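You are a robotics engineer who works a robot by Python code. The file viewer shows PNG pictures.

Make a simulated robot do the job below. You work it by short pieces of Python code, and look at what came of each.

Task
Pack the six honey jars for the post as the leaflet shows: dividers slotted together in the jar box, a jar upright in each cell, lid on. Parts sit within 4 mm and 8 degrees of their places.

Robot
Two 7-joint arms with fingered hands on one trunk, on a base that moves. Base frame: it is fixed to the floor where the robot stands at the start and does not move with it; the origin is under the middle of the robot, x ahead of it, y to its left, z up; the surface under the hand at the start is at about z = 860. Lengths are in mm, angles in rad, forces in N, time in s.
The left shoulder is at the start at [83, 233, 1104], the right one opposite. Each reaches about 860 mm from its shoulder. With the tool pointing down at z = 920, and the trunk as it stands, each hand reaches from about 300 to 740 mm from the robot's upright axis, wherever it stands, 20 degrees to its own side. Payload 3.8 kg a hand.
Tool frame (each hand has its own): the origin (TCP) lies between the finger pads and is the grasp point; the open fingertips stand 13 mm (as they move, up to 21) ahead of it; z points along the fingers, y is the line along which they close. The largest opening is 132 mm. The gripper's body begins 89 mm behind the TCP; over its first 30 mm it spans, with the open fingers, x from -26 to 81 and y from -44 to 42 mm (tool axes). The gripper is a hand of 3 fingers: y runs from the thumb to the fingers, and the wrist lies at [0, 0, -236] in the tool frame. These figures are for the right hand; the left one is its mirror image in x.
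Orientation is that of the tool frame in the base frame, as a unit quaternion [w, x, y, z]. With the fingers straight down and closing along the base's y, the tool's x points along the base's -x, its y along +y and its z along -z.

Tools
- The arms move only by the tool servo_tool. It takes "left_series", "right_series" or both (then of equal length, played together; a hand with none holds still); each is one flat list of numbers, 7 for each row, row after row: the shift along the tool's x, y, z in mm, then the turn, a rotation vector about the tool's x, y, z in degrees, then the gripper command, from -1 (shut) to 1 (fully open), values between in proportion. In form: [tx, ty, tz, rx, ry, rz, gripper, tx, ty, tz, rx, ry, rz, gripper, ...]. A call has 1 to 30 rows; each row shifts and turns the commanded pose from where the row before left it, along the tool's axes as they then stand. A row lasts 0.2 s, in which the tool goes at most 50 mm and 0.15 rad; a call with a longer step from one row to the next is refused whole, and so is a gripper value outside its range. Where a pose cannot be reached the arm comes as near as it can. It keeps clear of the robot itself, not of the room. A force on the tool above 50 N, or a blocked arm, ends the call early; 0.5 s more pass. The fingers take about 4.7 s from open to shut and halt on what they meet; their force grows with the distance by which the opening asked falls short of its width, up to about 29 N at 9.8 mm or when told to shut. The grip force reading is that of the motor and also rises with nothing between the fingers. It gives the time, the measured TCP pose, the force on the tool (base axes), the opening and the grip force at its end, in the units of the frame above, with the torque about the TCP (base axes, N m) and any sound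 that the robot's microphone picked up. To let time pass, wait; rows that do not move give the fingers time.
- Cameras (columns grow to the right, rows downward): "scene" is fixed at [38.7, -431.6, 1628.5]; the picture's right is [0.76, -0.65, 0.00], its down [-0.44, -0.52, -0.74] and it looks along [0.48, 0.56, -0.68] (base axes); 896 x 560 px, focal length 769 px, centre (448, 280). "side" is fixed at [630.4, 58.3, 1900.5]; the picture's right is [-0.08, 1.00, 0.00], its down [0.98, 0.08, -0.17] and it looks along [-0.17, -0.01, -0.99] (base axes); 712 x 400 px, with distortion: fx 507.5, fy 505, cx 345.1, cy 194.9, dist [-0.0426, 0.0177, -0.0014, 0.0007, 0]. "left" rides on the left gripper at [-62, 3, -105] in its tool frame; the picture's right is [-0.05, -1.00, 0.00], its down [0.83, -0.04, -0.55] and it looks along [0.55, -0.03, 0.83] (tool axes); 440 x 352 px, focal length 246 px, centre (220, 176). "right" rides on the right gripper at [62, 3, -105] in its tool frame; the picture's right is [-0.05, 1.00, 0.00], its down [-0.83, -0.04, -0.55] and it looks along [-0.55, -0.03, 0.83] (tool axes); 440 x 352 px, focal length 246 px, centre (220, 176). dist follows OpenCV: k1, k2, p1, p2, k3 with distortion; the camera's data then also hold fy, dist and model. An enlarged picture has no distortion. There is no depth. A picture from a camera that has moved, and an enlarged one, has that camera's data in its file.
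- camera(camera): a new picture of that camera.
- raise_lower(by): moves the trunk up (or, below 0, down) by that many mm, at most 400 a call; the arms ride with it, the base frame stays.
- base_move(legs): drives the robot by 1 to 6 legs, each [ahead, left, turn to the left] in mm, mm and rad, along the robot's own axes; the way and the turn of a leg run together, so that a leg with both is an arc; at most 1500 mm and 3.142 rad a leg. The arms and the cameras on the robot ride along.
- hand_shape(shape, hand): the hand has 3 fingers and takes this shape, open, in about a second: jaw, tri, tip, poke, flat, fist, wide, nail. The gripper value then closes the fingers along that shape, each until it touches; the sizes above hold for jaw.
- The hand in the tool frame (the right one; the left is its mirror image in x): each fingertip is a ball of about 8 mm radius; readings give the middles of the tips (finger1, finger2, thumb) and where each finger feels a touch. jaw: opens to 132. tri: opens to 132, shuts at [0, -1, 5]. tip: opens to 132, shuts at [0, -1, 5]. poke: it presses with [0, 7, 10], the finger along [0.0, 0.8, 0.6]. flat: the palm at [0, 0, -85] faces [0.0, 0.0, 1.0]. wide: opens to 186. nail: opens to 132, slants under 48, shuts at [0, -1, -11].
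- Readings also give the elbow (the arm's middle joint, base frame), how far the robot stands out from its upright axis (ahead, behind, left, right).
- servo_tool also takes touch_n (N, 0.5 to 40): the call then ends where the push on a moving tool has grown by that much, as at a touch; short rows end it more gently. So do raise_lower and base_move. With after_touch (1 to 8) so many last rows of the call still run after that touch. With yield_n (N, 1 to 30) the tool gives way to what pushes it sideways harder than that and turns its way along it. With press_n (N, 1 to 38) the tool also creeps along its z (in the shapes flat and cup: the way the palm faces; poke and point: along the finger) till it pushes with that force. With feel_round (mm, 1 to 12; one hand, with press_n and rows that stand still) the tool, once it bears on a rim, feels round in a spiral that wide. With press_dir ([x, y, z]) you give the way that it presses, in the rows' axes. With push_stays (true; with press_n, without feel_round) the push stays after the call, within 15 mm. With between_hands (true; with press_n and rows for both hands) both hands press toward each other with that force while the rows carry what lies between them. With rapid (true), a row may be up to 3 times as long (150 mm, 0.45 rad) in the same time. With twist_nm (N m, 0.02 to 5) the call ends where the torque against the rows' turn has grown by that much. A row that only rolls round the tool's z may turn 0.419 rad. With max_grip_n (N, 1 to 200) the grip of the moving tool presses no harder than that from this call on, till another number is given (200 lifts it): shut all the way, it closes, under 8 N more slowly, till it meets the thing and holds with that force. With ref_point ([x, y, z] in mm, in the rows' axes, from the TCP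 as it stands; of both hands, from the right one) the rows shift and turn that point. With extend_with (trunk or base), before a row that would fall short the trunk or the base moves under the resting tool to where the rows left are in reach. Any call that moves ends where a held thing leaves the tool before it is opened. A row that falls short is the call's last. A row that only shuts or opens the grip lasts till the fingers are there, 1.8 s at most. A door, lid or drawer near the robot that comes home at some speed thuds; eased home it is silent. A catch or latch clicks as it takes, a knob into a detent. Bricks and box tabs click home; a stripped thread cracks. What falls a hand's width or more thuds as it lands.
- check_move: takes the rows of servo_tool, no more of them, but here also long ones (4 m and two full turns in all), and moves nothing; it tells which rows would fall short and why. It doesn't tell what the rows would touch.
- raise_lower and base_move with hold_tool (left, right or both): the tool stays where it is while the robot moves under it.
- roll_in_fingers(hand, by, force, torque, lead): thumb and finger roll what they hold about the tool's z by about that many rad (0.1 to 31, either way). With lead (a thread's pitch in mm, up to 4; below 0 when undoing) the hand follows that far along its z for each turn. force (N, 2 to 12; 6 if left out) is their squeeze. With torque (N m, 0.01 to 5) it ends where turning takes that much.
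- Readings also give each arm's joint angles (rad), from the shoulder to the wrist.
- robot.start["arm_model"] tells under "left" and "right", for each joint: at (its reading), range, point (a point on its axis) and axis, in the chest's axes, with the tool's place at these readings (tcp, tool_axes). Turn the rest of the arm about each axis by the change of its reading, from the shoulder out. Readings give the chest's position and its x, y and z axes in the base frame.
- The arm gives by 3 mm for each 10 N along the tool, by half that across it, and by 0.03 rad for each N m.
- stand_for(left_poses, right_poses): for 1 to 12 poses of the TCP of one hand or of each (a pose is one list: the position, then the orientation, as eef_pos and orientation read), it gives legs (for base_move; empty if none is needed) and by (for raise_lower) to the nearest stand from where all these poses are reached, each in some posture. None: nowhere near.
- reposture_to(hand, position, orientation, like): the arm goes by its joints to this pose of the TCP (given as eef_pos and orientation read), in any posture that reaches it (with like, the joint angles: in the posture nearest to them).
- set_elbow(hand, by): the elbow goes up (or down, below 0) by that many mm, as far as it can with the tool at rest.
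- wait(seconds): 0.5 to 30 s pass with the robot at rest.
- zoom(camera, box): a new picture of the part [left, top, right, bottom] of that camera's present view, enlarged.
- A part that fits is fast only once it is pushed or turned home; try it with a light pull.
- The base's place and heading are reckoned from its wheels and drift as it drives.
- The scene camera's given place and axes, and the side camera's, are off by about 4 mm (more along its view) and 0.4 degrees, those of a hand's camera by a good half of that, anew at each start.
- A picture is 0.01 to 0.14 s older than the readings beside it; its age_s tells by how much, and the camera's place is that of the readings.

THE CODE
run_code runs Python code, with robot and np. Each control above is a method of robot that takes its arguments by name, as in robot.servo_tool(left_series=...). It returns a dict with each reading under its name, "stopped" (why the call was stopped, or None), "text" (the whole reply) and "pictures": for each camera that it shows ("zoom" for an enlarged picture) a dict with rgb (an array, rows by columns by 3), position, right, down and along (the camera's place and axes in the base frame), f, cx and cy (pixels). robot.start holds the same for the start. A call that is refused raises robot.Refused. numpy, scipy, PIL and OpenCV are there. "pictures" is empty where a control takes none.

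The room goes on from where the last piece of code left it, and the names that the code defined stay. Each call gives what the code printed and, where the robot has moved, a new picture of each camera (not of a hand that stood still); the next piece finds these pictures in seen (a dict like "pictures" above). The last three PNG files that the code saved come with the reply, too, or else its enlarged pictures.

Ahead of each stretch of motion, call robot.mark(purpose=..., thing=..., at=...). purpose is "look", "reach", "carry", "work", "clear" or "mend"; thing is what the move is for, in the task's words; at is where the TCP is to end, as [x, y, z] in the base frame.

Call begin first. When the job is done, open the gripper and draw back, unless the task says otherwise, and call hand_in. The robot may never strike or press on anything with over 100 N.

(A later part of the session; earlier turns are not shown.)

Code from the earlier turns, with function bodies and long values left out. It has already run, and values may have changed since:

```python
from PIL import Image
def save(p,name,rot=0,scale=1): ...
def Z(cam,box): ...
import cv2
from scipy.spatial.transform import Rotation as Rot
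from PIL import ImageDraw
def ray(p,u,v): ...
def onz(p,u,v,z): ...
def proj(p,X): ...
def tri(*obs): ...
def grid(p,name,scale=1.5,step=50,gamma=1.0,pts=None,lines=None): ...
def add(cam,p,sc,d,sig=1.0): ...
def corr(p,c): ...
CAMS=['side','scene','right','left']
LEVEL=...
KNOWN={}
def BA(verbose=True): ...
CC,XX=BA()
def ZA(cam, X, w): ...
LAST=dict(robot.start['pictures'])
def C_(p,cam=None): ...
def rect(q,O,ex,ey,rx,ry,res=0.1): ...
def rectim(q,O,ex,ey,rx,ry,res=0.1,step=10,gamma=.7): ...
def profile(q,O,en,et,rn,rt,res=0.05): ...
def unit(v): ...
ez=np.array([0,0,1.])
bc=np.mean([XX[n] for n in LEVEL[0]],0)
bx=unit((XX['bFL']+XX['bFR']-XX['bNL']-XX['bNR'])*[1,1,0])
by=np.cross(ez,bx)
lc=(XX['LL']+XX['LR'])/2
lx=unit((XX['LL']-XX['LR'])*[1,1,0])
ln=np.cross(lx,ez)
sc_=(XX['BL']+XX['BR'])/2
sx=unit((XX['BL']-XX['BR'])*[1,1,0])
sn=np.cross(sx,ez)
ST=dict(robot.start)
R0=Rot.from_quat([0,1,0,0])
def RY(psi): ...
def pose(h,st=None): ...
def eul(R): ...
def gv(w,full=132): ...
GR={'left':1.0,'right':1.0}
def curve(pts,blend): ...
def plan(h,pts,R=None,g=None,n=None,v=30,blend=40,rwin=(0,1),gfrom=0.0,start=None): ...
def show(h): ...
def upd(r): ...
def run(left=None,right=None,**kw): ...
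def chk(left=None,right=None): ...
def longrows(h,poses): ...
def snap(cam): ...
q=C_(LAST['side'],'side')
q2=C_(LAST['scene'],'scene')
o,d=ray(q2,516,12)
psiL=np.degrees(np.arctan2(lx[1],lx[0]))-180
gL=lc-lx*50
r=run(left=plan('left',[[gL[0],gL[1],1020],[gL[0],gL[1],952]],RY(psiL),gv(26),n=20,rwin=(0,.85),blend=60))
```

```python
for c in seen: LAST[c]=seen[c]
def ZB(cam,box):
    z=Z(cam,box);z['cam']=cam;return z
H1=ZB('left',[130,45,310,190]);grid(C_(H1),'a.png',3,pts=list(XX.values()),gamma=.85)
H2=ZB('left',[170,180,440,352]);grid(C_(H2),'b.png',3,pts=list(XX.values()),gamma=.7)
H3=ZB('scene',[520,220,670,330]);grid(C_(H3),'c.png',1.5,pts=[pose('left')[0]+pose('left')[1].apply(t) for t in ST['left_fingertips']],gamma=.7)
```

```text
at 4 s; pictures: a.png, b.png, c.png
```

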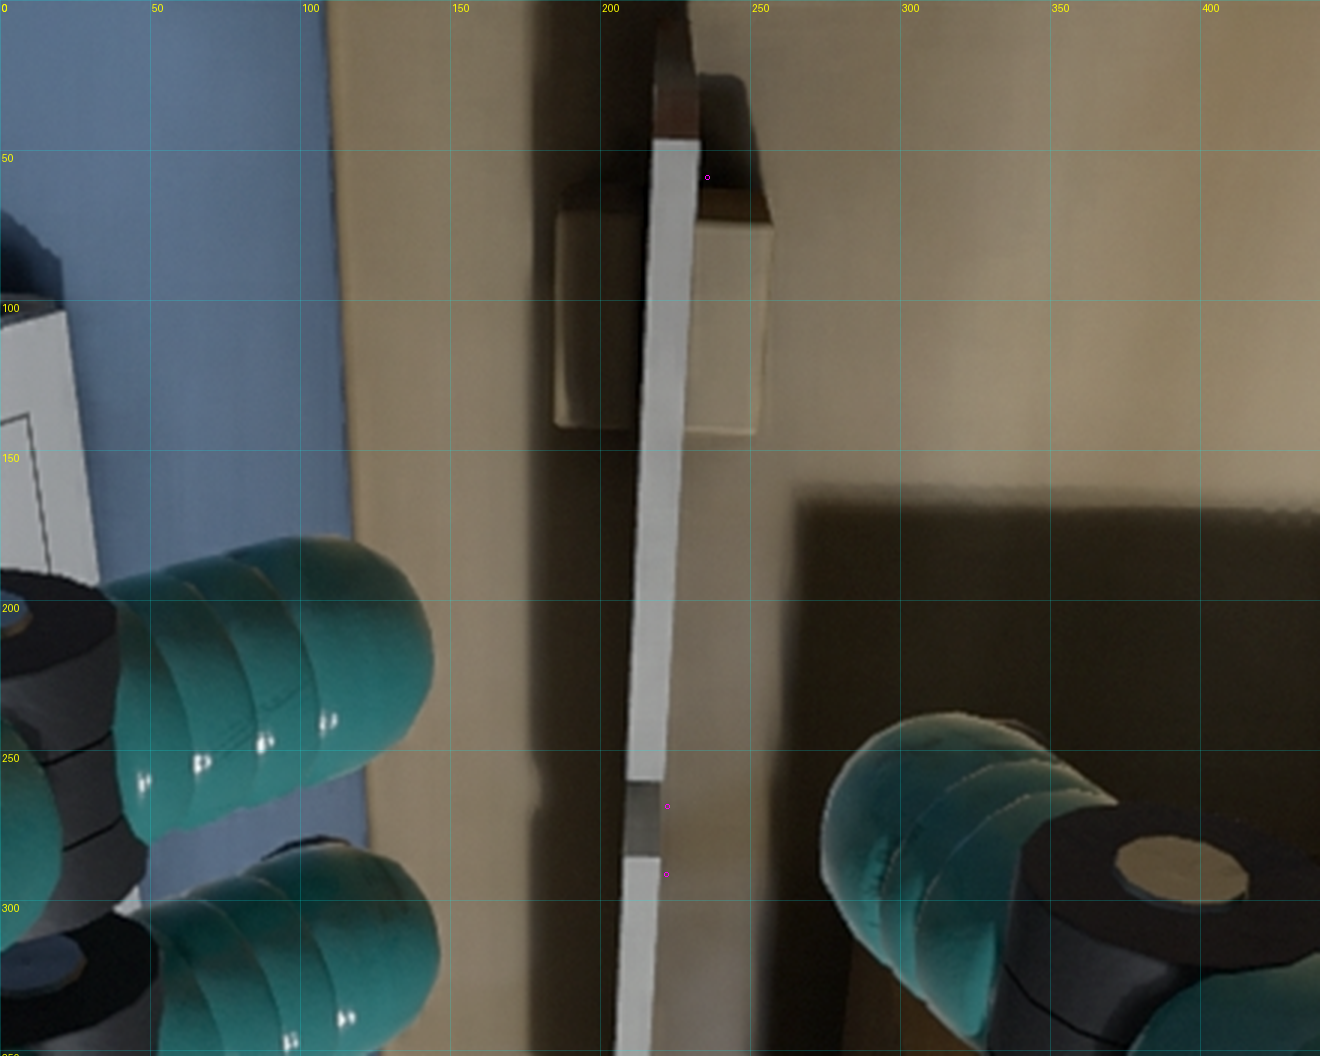

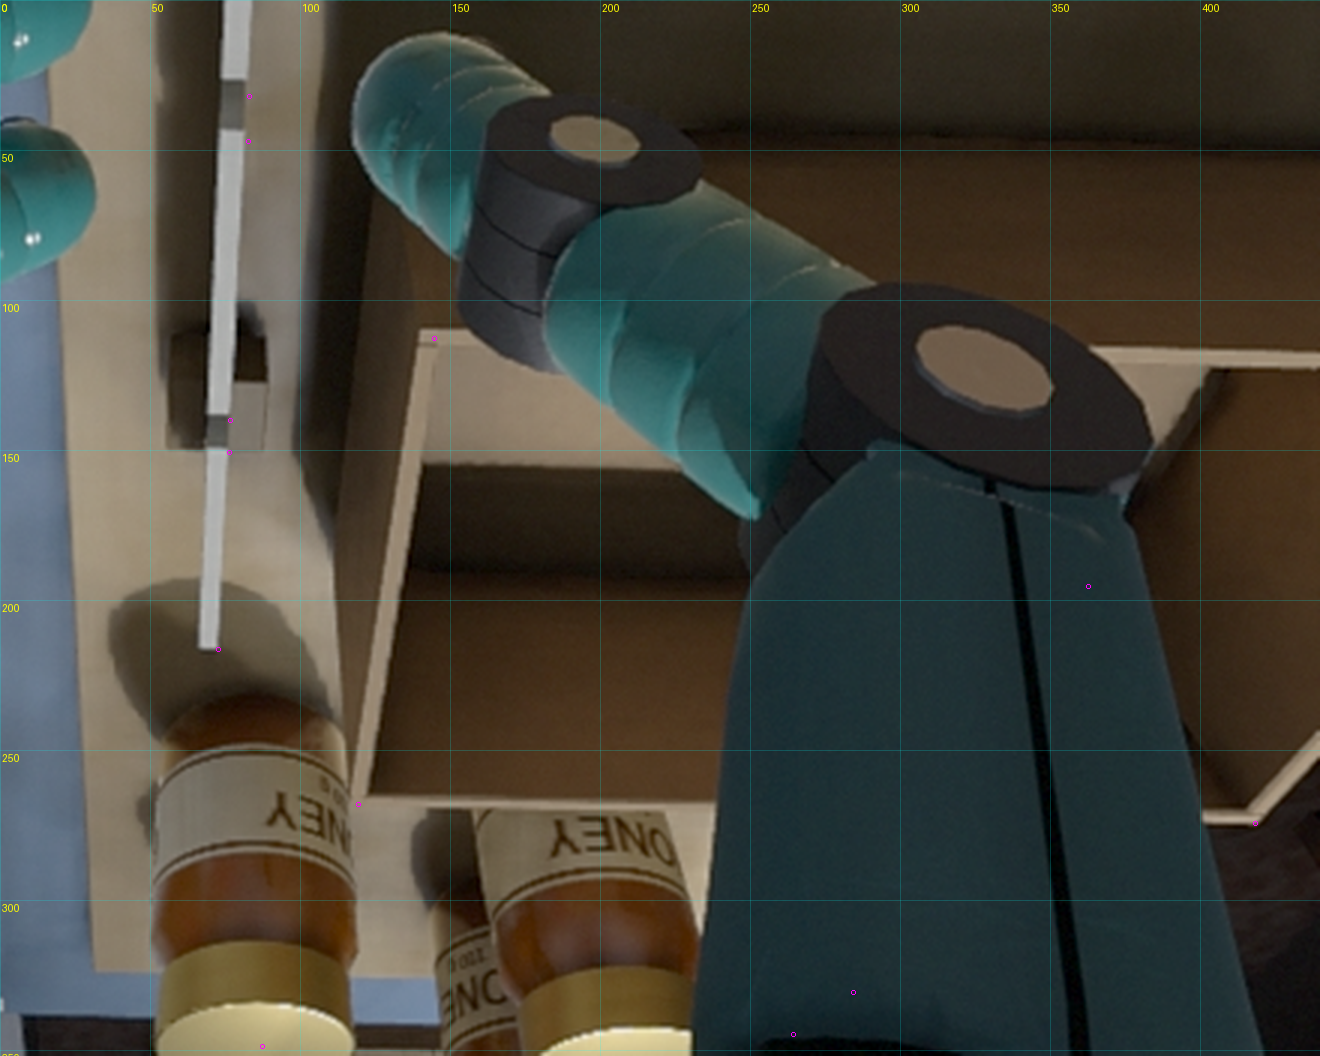

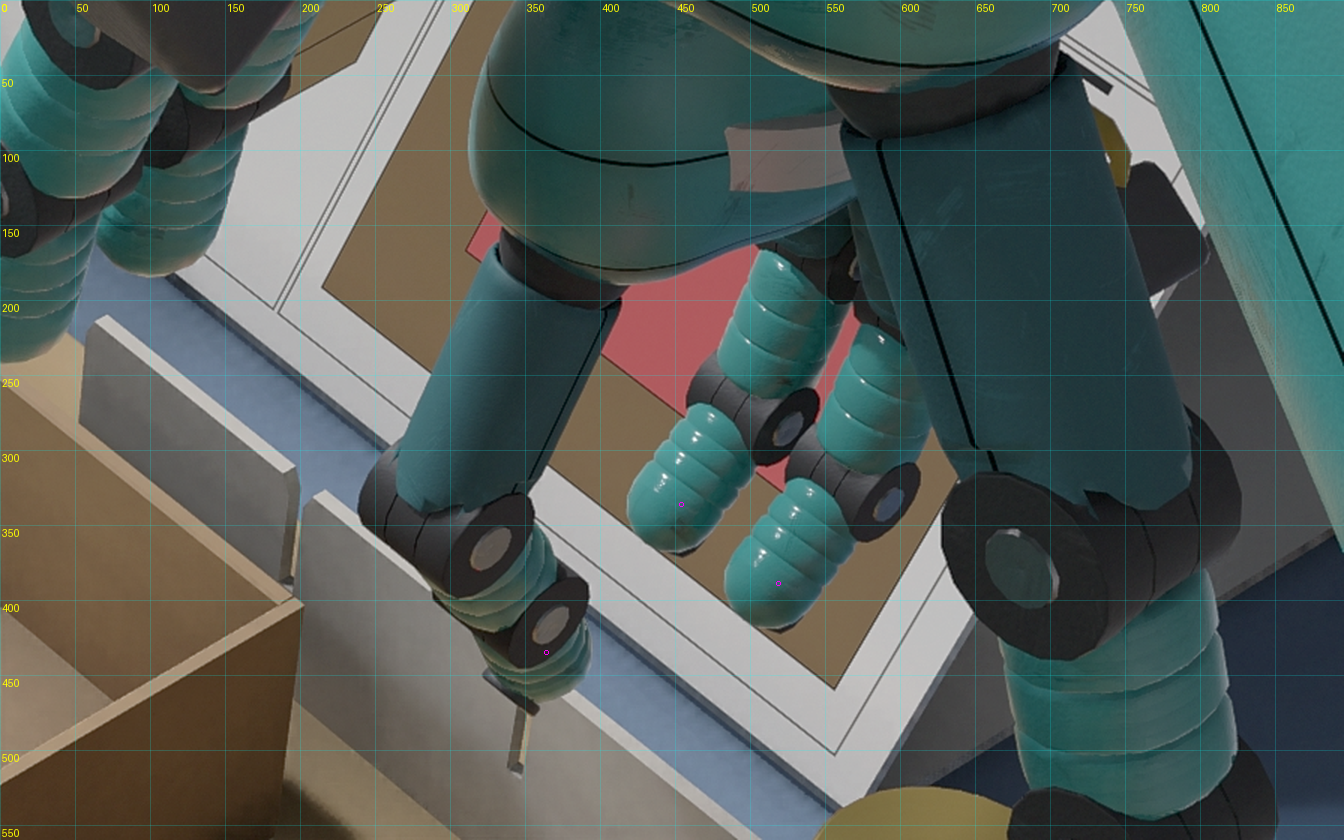

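```python
pL,RL=pose('left')
for i,t in enumerate(ST['left_fingertips']): KNOWN['lt1_%d'%i]=(pL+RL.apply(t),0.5)
add('left',H1,3,dict(LR=(677,141),L1=(645,780),L2=(642,857)),0.7)
add('left',H1,3,dict(lt1_0=(316,654),lt1_1=(333,951),lt1_2=(938,832)),1.2)
add('left',H2,3,dict(L3=(219,414),L4=(217,448),LL=(208,650),bFR=(419,329),bFL=(348,806),bNL=(1256,825)),1.2)
add('scene',H3,1.5,dict(lt1_1=(674.7,505.3),lt1_0=(771.7,581.3),lt1_2=(543,653)),1.2)
CC,XX=BA()
q=C_(H2)
for nm,(u,v),xo in [('dip',(595,140),-10.5),('pip',(984,367),-12)]:
    o,d=ray(q,u/3,v/3);o=RL.inv().apply(o-pL);d=RL.inv().apply(d);print(nm,o+d*(xo-o[0])/d[0])
print(RL.inv().apply(tri((q,595/3,140/3),(C_(H3),551/1.5,625/1.5))[0]-pL),RL.inv().apply(tri((q,984/3,367/3),(C_(H3),491/1.5,548/1.5))[0]-pL))
```

```text
side [-1.44 -1.34  0.45  0.18  0.01  0.11]
scene [ 0.15  1.68 -5.5  -0.25  0.14  0.19]
right [ 0.65  2.33  0.82 -0.19  0.13 -0.13]
left [3.15 1.7  2.54 0.07 0.   0.05]
rms 0.25175008687995065 [('side', 'bFL', array([ 0.9, -0.2])), ('side', 'L1', array([-1.9,  0. ])), ('side', 'L3', array([-1.3, -0. ]))]
AL [ 584.6 -137.4  919.5] [0.5 0.4 0.7]
AR [ 577.6 -250.2  919.5] [0.6 0.6 0.7]
BL [ 629.5 -139.9  919.4] [0.6 0.5 0.7]
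BR [ 622.5 -253.2  919.5] [0.7 0.6 0.7]
L1 [627.8 -10.  919.2] [0.4 0.5 0.7]
L2 [628.1  -2.9 919.6] [0.4 0.4 0.7]
L3 [631.5  48.8 919.3] [0.5 0.6 0.7]
L4 [631.8  55.6 919.6] [0.5 0.5 0.7]
LL [635.  107.4 919.4] [0.5 0.7 0.7]
LR [624.4 -61.4 919.4] [0.4 0.4 0.7]
bFL [608.5 144.  928.2] [0.5 0.8 0.8]
bFR [602.3  24.8 928. ] [0.4 0.5 0.7]
bNL [429.4 153.7 928. ] [0.4 0.5 0.8]
bNL0 [429.5 153.7 870.9] [0.5 0.5 0.9]
bNR [423.7  33.9 928. ] [0.4 0.4 0.8]
bNR0 [423.7  34.1 870.9] [0.4 0.4 0.9]
dFL [ 576.4 -100.5  912.7] [0.5 0.4 0.8]
dFR [ 562.9 -286.7  912.7] [0.7 0.7 0.8]
dNL [448.4 -91.3 912.5] [0.4 0.4 0.8]
dNL0 [448.3 -91.3 870.8] [0.4 0.4 0.9]
dNR [ 435.  -277.3  912.7] [0.6 0.7 0.8]
j1 [463.1 227.5 941.5] [0.6 0.8 0.8]
j2 [545.2 229.9 941.6] [0.6 0.8 0.8]
j3 [550.7 306.7 941.6] [0.7 1.  0.8]
j4 [627.9 217.3 941.5] [0.6 0.8 0.8]
j5 [625.9 293.1 941.5] [0.7 1.  0.8]
j6 [622.3 -95.3 941.4] [0.6 0.5 0.8]
lt1_0 [648.7 -35.6 948.4] [0.4 0.4 0.4]
lt1_1 [650.3 -12.7 948.8] [0.4 0.4 0.4]
lt1_2 [606.8 -22.1 949. ] [0.4 0.4 0.4]
matNL [429.7 363.3 870.8] [0.8 1.1 0.9]
rFL [ 541.7 -131.8  912.7] [0.5 0.4 0.8]
rFR [ 533.  -250.6  912.7] [0.6 0.6 0.8]
rNL [ 478.6 -127.3  912.7] [0.4 0.4 0.8]
rNR [ 469.9 -246.1  912.7] [0.6 0.6 0.8]
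tabNL [433.1 418.2 862. ] [0.9 1.3 1.2]
dip [-10.5 -31.  -17.1]
pip [-12.  -48.5 -46. ]
[ -9.6 -31.7 -15.2] [-10.6 -50.2 -44. ]
at 4 s; pictures: none, as the robot has not moved
```

```python
lc=(XX['LL']+XX['LR'])/2;lx=unit((XX['LL']-XX['LR'])*[1,1,0]);ln=np.cross(lx,ez)
gL=lc-lx*50+ln*0.4;gL[2]=911;print(gL)
r=run(left=plan('left',[gL],RY(psiL),gv(16),n=5))
```

```text
[627.  -26.9 911. ]
t 5.9 stopped None {"left joints allow a turn about the tool's z of": [0.524, -5.411]}
left [627.7 -27.5 908.4] ypr [-93.73  -0.08   0.08] F [-0.5, -0.6, -0.5] T [-0.02, 0.0, -0.02] w 16.1 gf 0.0 [[-11.8, 14.9, 5.2], [12.5, 14.5, 5.4], [-0.2, -16.0, 4.1]]
at 6 s; pictures: scene, left, side
```

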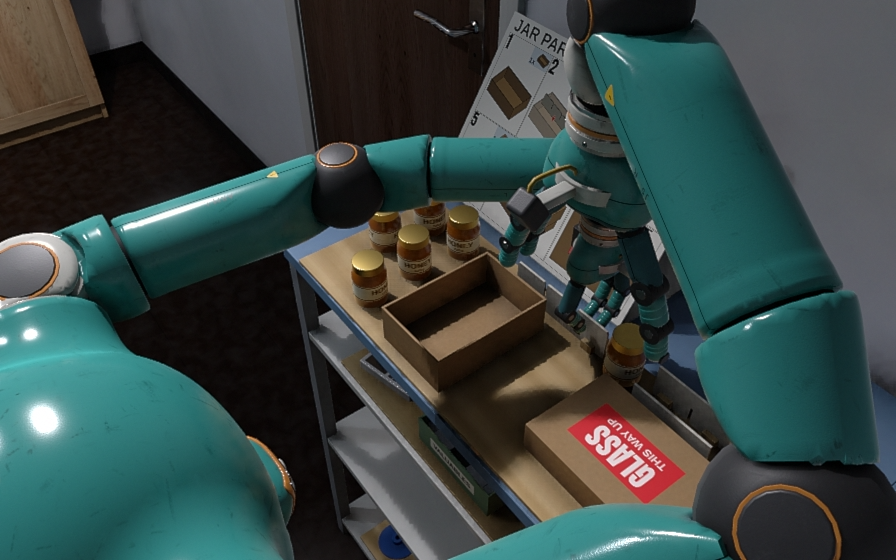

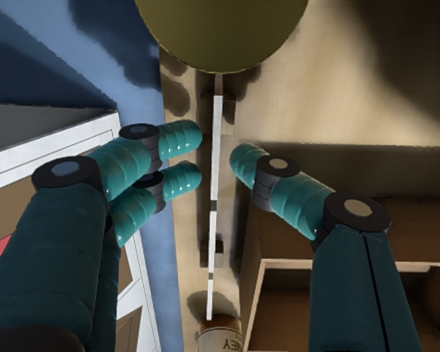

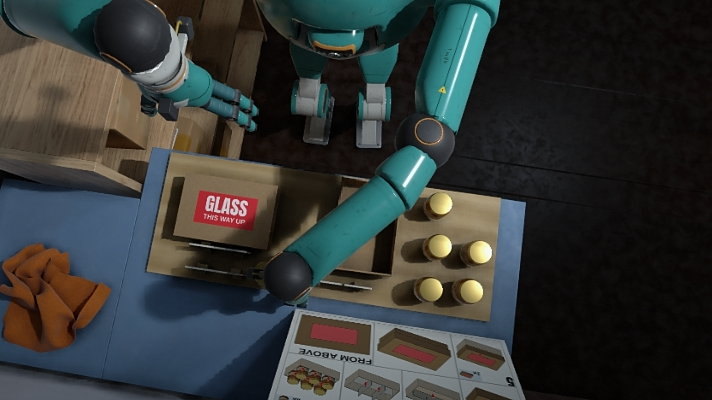

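```python
r=robot.camera(camera='left');print(r['text'],[k for k in r])
print(LAST['left']['position'],seen['left']['position'],r['pictures']['left']['position'])
for c in seen: LAST[c]=seen[c]
pL,RL=pose('left')
H4=ZB('left',[140,80,290,210]);grid(C_(H4),'a.png',3,pts=[XX[n] for n in ['LR','L1','L2','L3']]+[pL+RL.apply(t) for t in ST['left_fingertips']],gamma=.85)
print(RL.inv().apply(np.array([XX['LR'],XX['LL']])-pL))
```

```text
taken ['stopped', 'text', 'taken', 'pictures']
[ 628.4  -86.8 1057.9] [ 627.   -89.5 1014.3] [ 627.   -89.5 1014.3]
[[-34.   -1.  -11.1]
 [135.1  -1.5 -10.8]]
at 6 s; pictures: a.png
```

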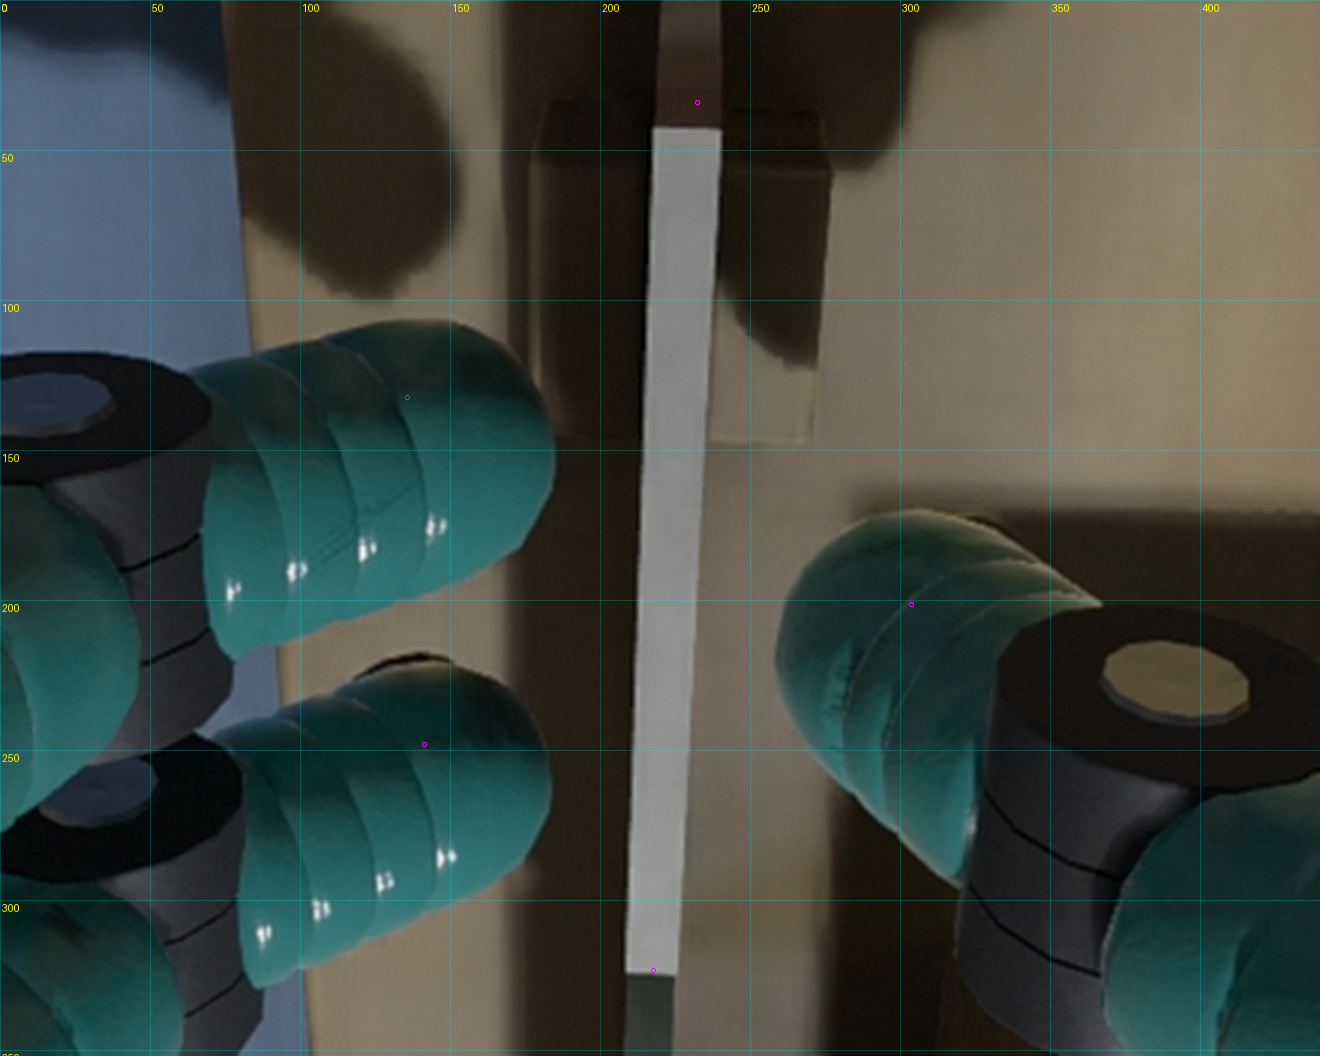

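```python
add('left',H4,3,dict(LR=(687,128),L1=(651,974)),0.7)
def still(g,n=1): return np.array([[0,0,0,0,0,0,g]]*n,float)
r=run(left=still(-1),max_grip_n=16)
print(r['text'])
```

```text
t 7.4 stopped None {'left_mean force': [0.01, 0.02, 0.29], 'left_touch': [[-11.7, 1.9, 5.0], [11.8, 2.3, 3.6], [-0.3, -1.0, 3.4]], 'right_mean force': [0.07, 0.03, 0.09], "left joints allow a turn about the tool's z of": [0.524, -5.411]}
left [627.8 -27.5 908.7] ypr [-93.73  -0.08   0.08] F [0.3, 0.1, -0.2] T [-0.02, 0.01, -0.02] w 1.1 gf 15.8 [[-12.0, 6.9, 4.9], [12.1, 6.8, 5.1], [0.5, -7.7, 2.5]]
time: 7.4
left_eef_pos: [627.8, -27.5, 908.7]
left_orientation: [0.0, 0.73, 0.684, 0.001]
left_force: [0.3, 0.1, -0.2]
left_mean force: [0.01, 0.02, 0.29]
left_torque: [-0.02, 0.01, -0.02]
left_grip_width: 1.1
left_gripper_force: 15.8
left_shape: jaw
left_fingertips: [[-12.0, 6.9, 4.9], [12.1, 6.8, 5.1], [0.5, -7.7, 2.5]]
left_touch: [[-11.7, 1.9, 5.0], [11.8, 2.3, 3.6], [-0.3, -1.0, 3.4]]
left_joint angles: [2.1, 0.325, -1.311, 0.668, -1.515, 1.627, -2.41]
left_elbow: [400.8, 162.9, 1127.4]
right_eef_pos: [404.7, -170.3, 1204.3]
right_orientation: [-0.001, 0.0, 1.0, 0.001]
right_force: [-0.1, 0.3, -0.5]
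right_mean force: [0.07, 0.03, 0.09]
right_torque: [0.05, -0.02, 0.01]
right_grip_width: 131.8
right_gripper_force: 0.0
right_shape: jaw
right_fingertips: [[11.8, 74.2, 5.1], [-11.8, 73.5, 4.2], [0.1, -75.0, 3.5]]
right_joint angles: [2.602, 1.216, -1.3, 1.639, -0.897, 2.009, 2.742]
right_elbow: [285.7, -405.0, 1300.2]
left joints allow a turn about the tool's z of: [0.524, -5.411]
trunk travel left (down, up): [-391.0, 90.0]
robot x, y, heading: [-1.8, 2.0, 0.0]
stands out: [679.0, 280.0, 307.0, 471.0]
chest position: [36.4, -0.5, 1091.7]
chest axes: [[0.9072, 0.0, -0.4206], [0.0, 1.0, 0.0], [0.4206, 0.0, 0.9072]]
at 7 s; pictures: scene, left, side
```

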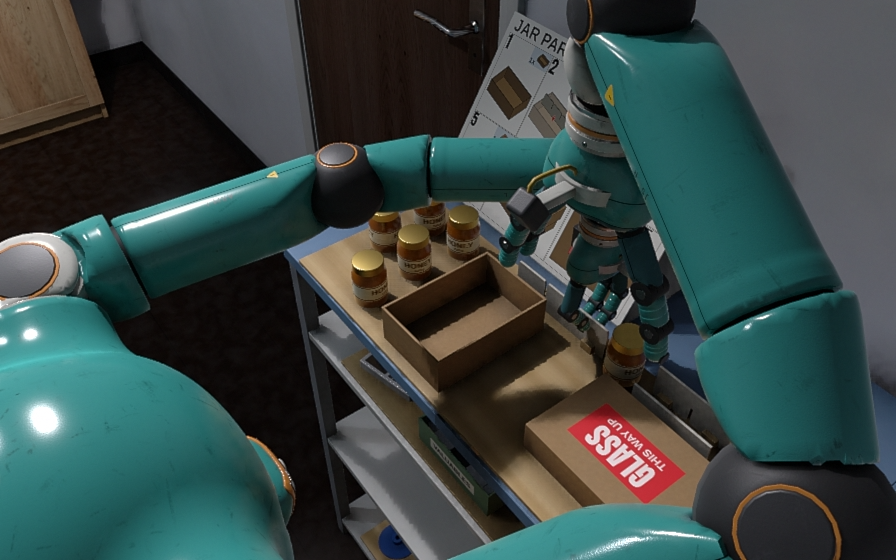

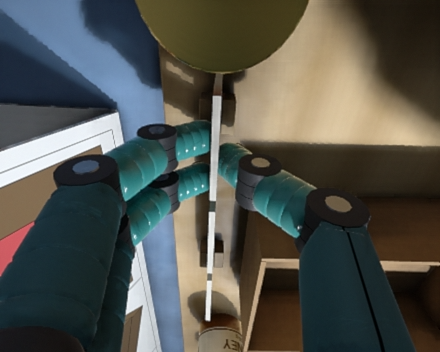

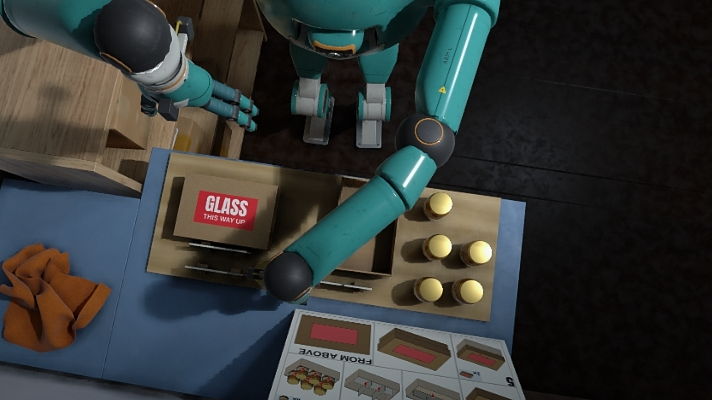

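```python
CC,XX=BA(False)
lc=(XX['LL']+XX['LR'])/2;lx=unit((XX['LL']-XX['LR'])*[1,1,0])
bc=np.mean([XX[n] for n in LEVEL[0]],0)
bx=unit((XX['bFL']+XX['bFR']-XX['bNL']-XX['bNR'])*[1,1,0]);by=np.cross(ez,bx);psiB=np.degrees(np.arctan2(bx[1],bx[0]))
pL,RL=pose('left');lt=RL.inv().apply(lc-pL);print(lt,bc,psiB)
T=bc-RY(psiB).apply(lt);T[2]=bc[2]+50+lt[2]+8;print(T)
robot.mark(purpose='carry',thing='long divider',at=[float(T[0]),float(T[1]),912.0])
rows=plan('left',[[pL[0],pL[1],1000],[T[0],T[1],1000],T],RY(psiB),-1,v=22,blend=25,rwin=(0.33,0.95))
print(len(rows))
r=run(left=rows)
```

```text
[ 50.7  -1.4 -10.7] [515.9  89.2 928.1] -3.0028771856325953
[566.6  87.9 975.4]
24
t 12.7 stopped None {'left_touch': [[-12.4, 2.0, 3.7], [11.8, 1.4, 3.3], [-0.6, -0.4, 3.2]], "left joints allow a turn about the tool's z of": [2.269, -3.665]}
left [565.1  87.8 977.5] ypr [-3.09  0.   -0.  ] F [-0.5, -0.3, -1.2] T [0.0, -0.02, 0.0] w 0.7 gf 15.9 [[-12.0, 6.9, 4.9], [12.1, 6.8, 5.1], [0.5, -7.7, 2.5]]
at 13 s; pictures: scene, left, side
```

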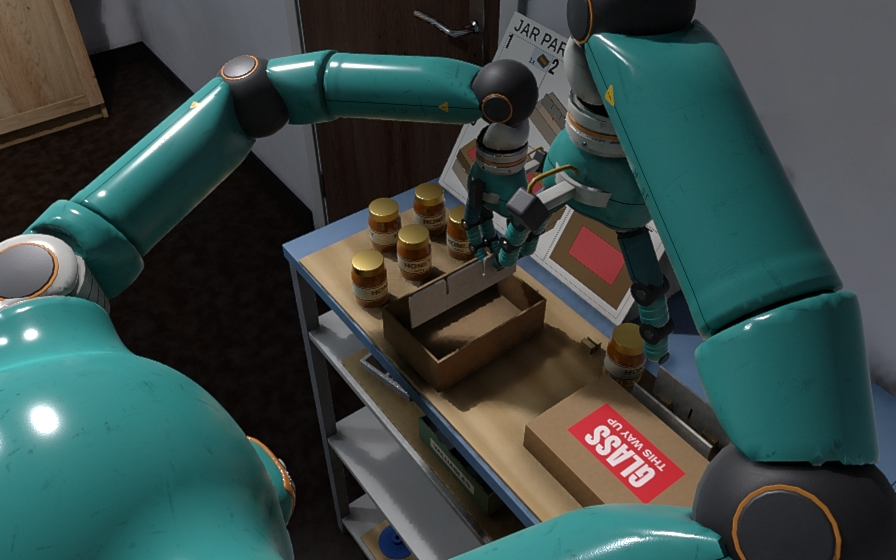

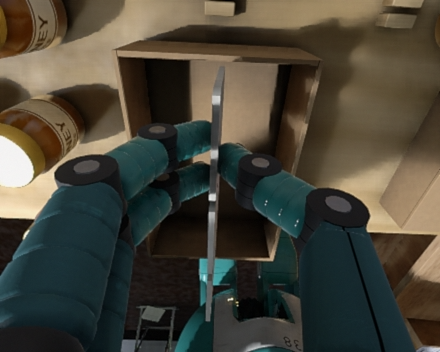

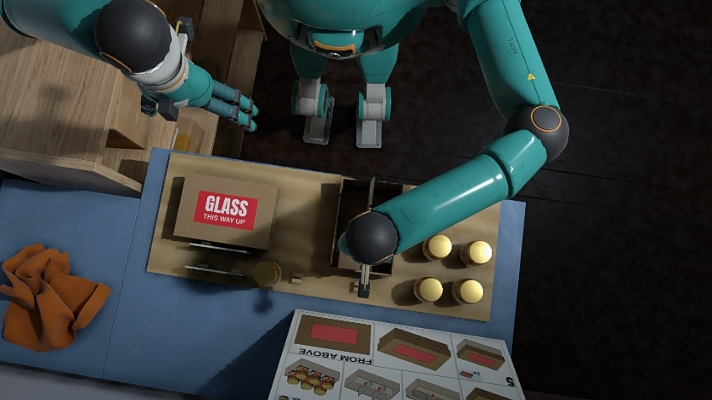

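```python
for c in seen: LAST[c]=seen[c]
pL,RL=pose('left')
def boxlines(bc,bx):
    by=np.cross(ez,bx)
    return [[bc+bx*a*s+by*b*t for s,t in [(1,1),(1,-1),(-1,-1),(-1,1),(1,1)]] for a,b in [(89.6,60),(86.6,57)]]
def plate(c,R,hl):
    return [[c+R.apply([hl*s,y,z]) for s,z in [(1,0),(1,50),(-1,50),(-1,0),(1,0)]] for y in (-1.5,1.5)]
Ln=boxlines(bc,bx)+plate(pL+RL.apply(lt),RL,86.1)
H5=ZB('left',[105,0,335,184]);grid(C_(H5),'a.png',3,gamma=.7,step=0,pts=list(XX.values()))
H6=ZB('left',[130,200,310,344]);grid(C_(H6),'b.png',3,gamma=.6,step=0,pts=list(XX.values()))
H7=ZB('scene',[375,240,555,352]);grid(C_(H7),'c.png',1.5,lines=Ln,gamma=.7,step=0)
```

```text
at 13 s; pictures: a.png, b.png, c.png
```

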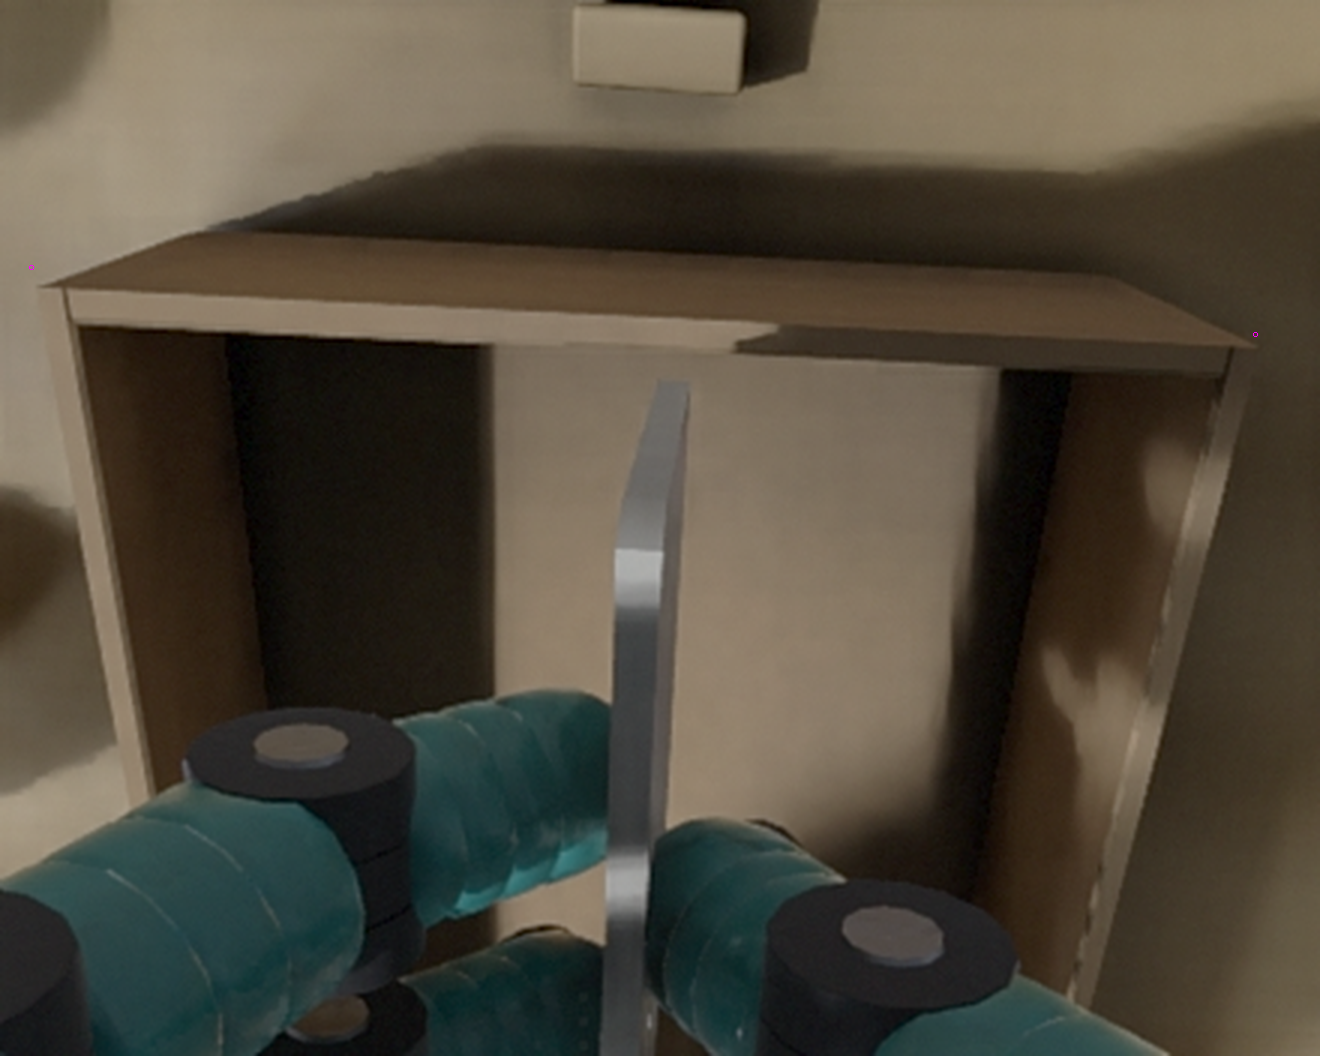

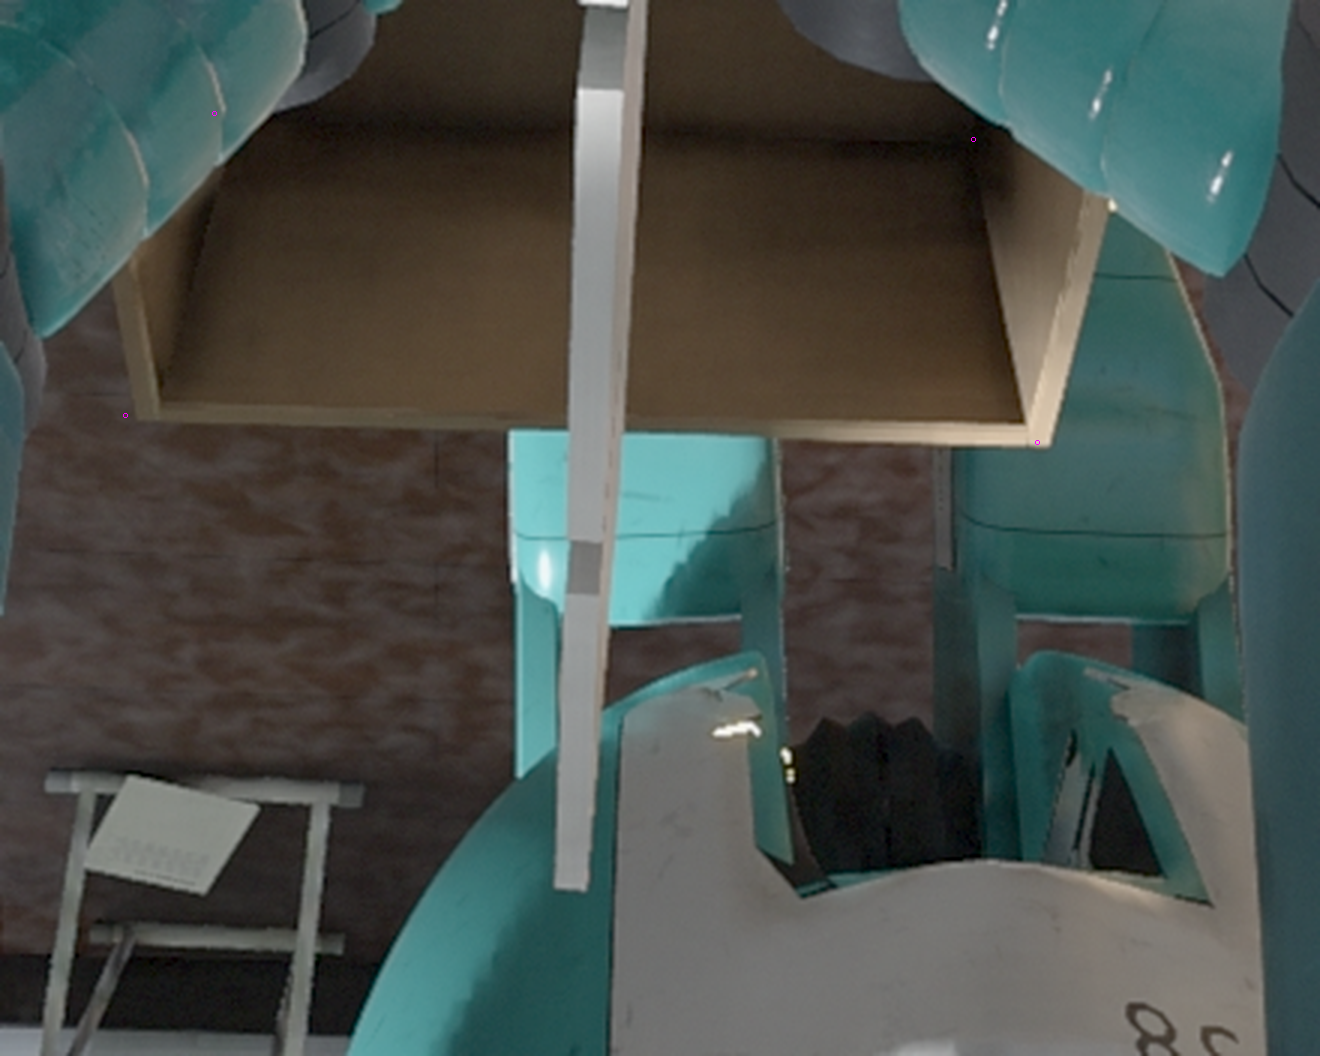

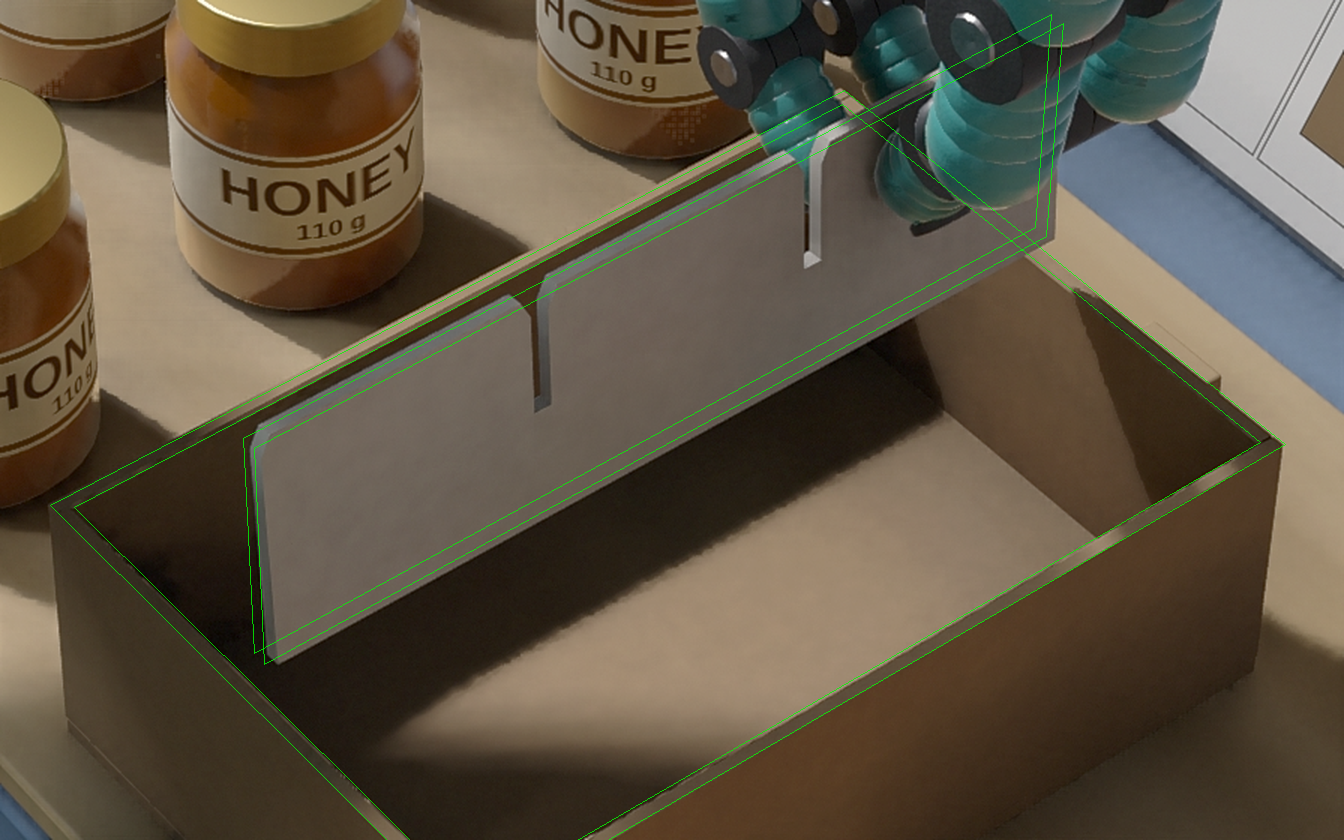

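```python
H8=ZB('left',[183,45,257,104]);grid(C_(H8),'a.png',3,gamma=.7,step=0,lines=Ln)
H9=ZB('side',[315,160,435,228]);grid(C_(H9),'b.png',1.8,gamma=.6,step=0)
H10=ZB('right',[340,55,440,135]);grid(C_(H10),'c.png',3,lines=Ln,gamma=.8,step=0)
```

```text
at 13 s; pictures: a.png, b.png, c.png
```

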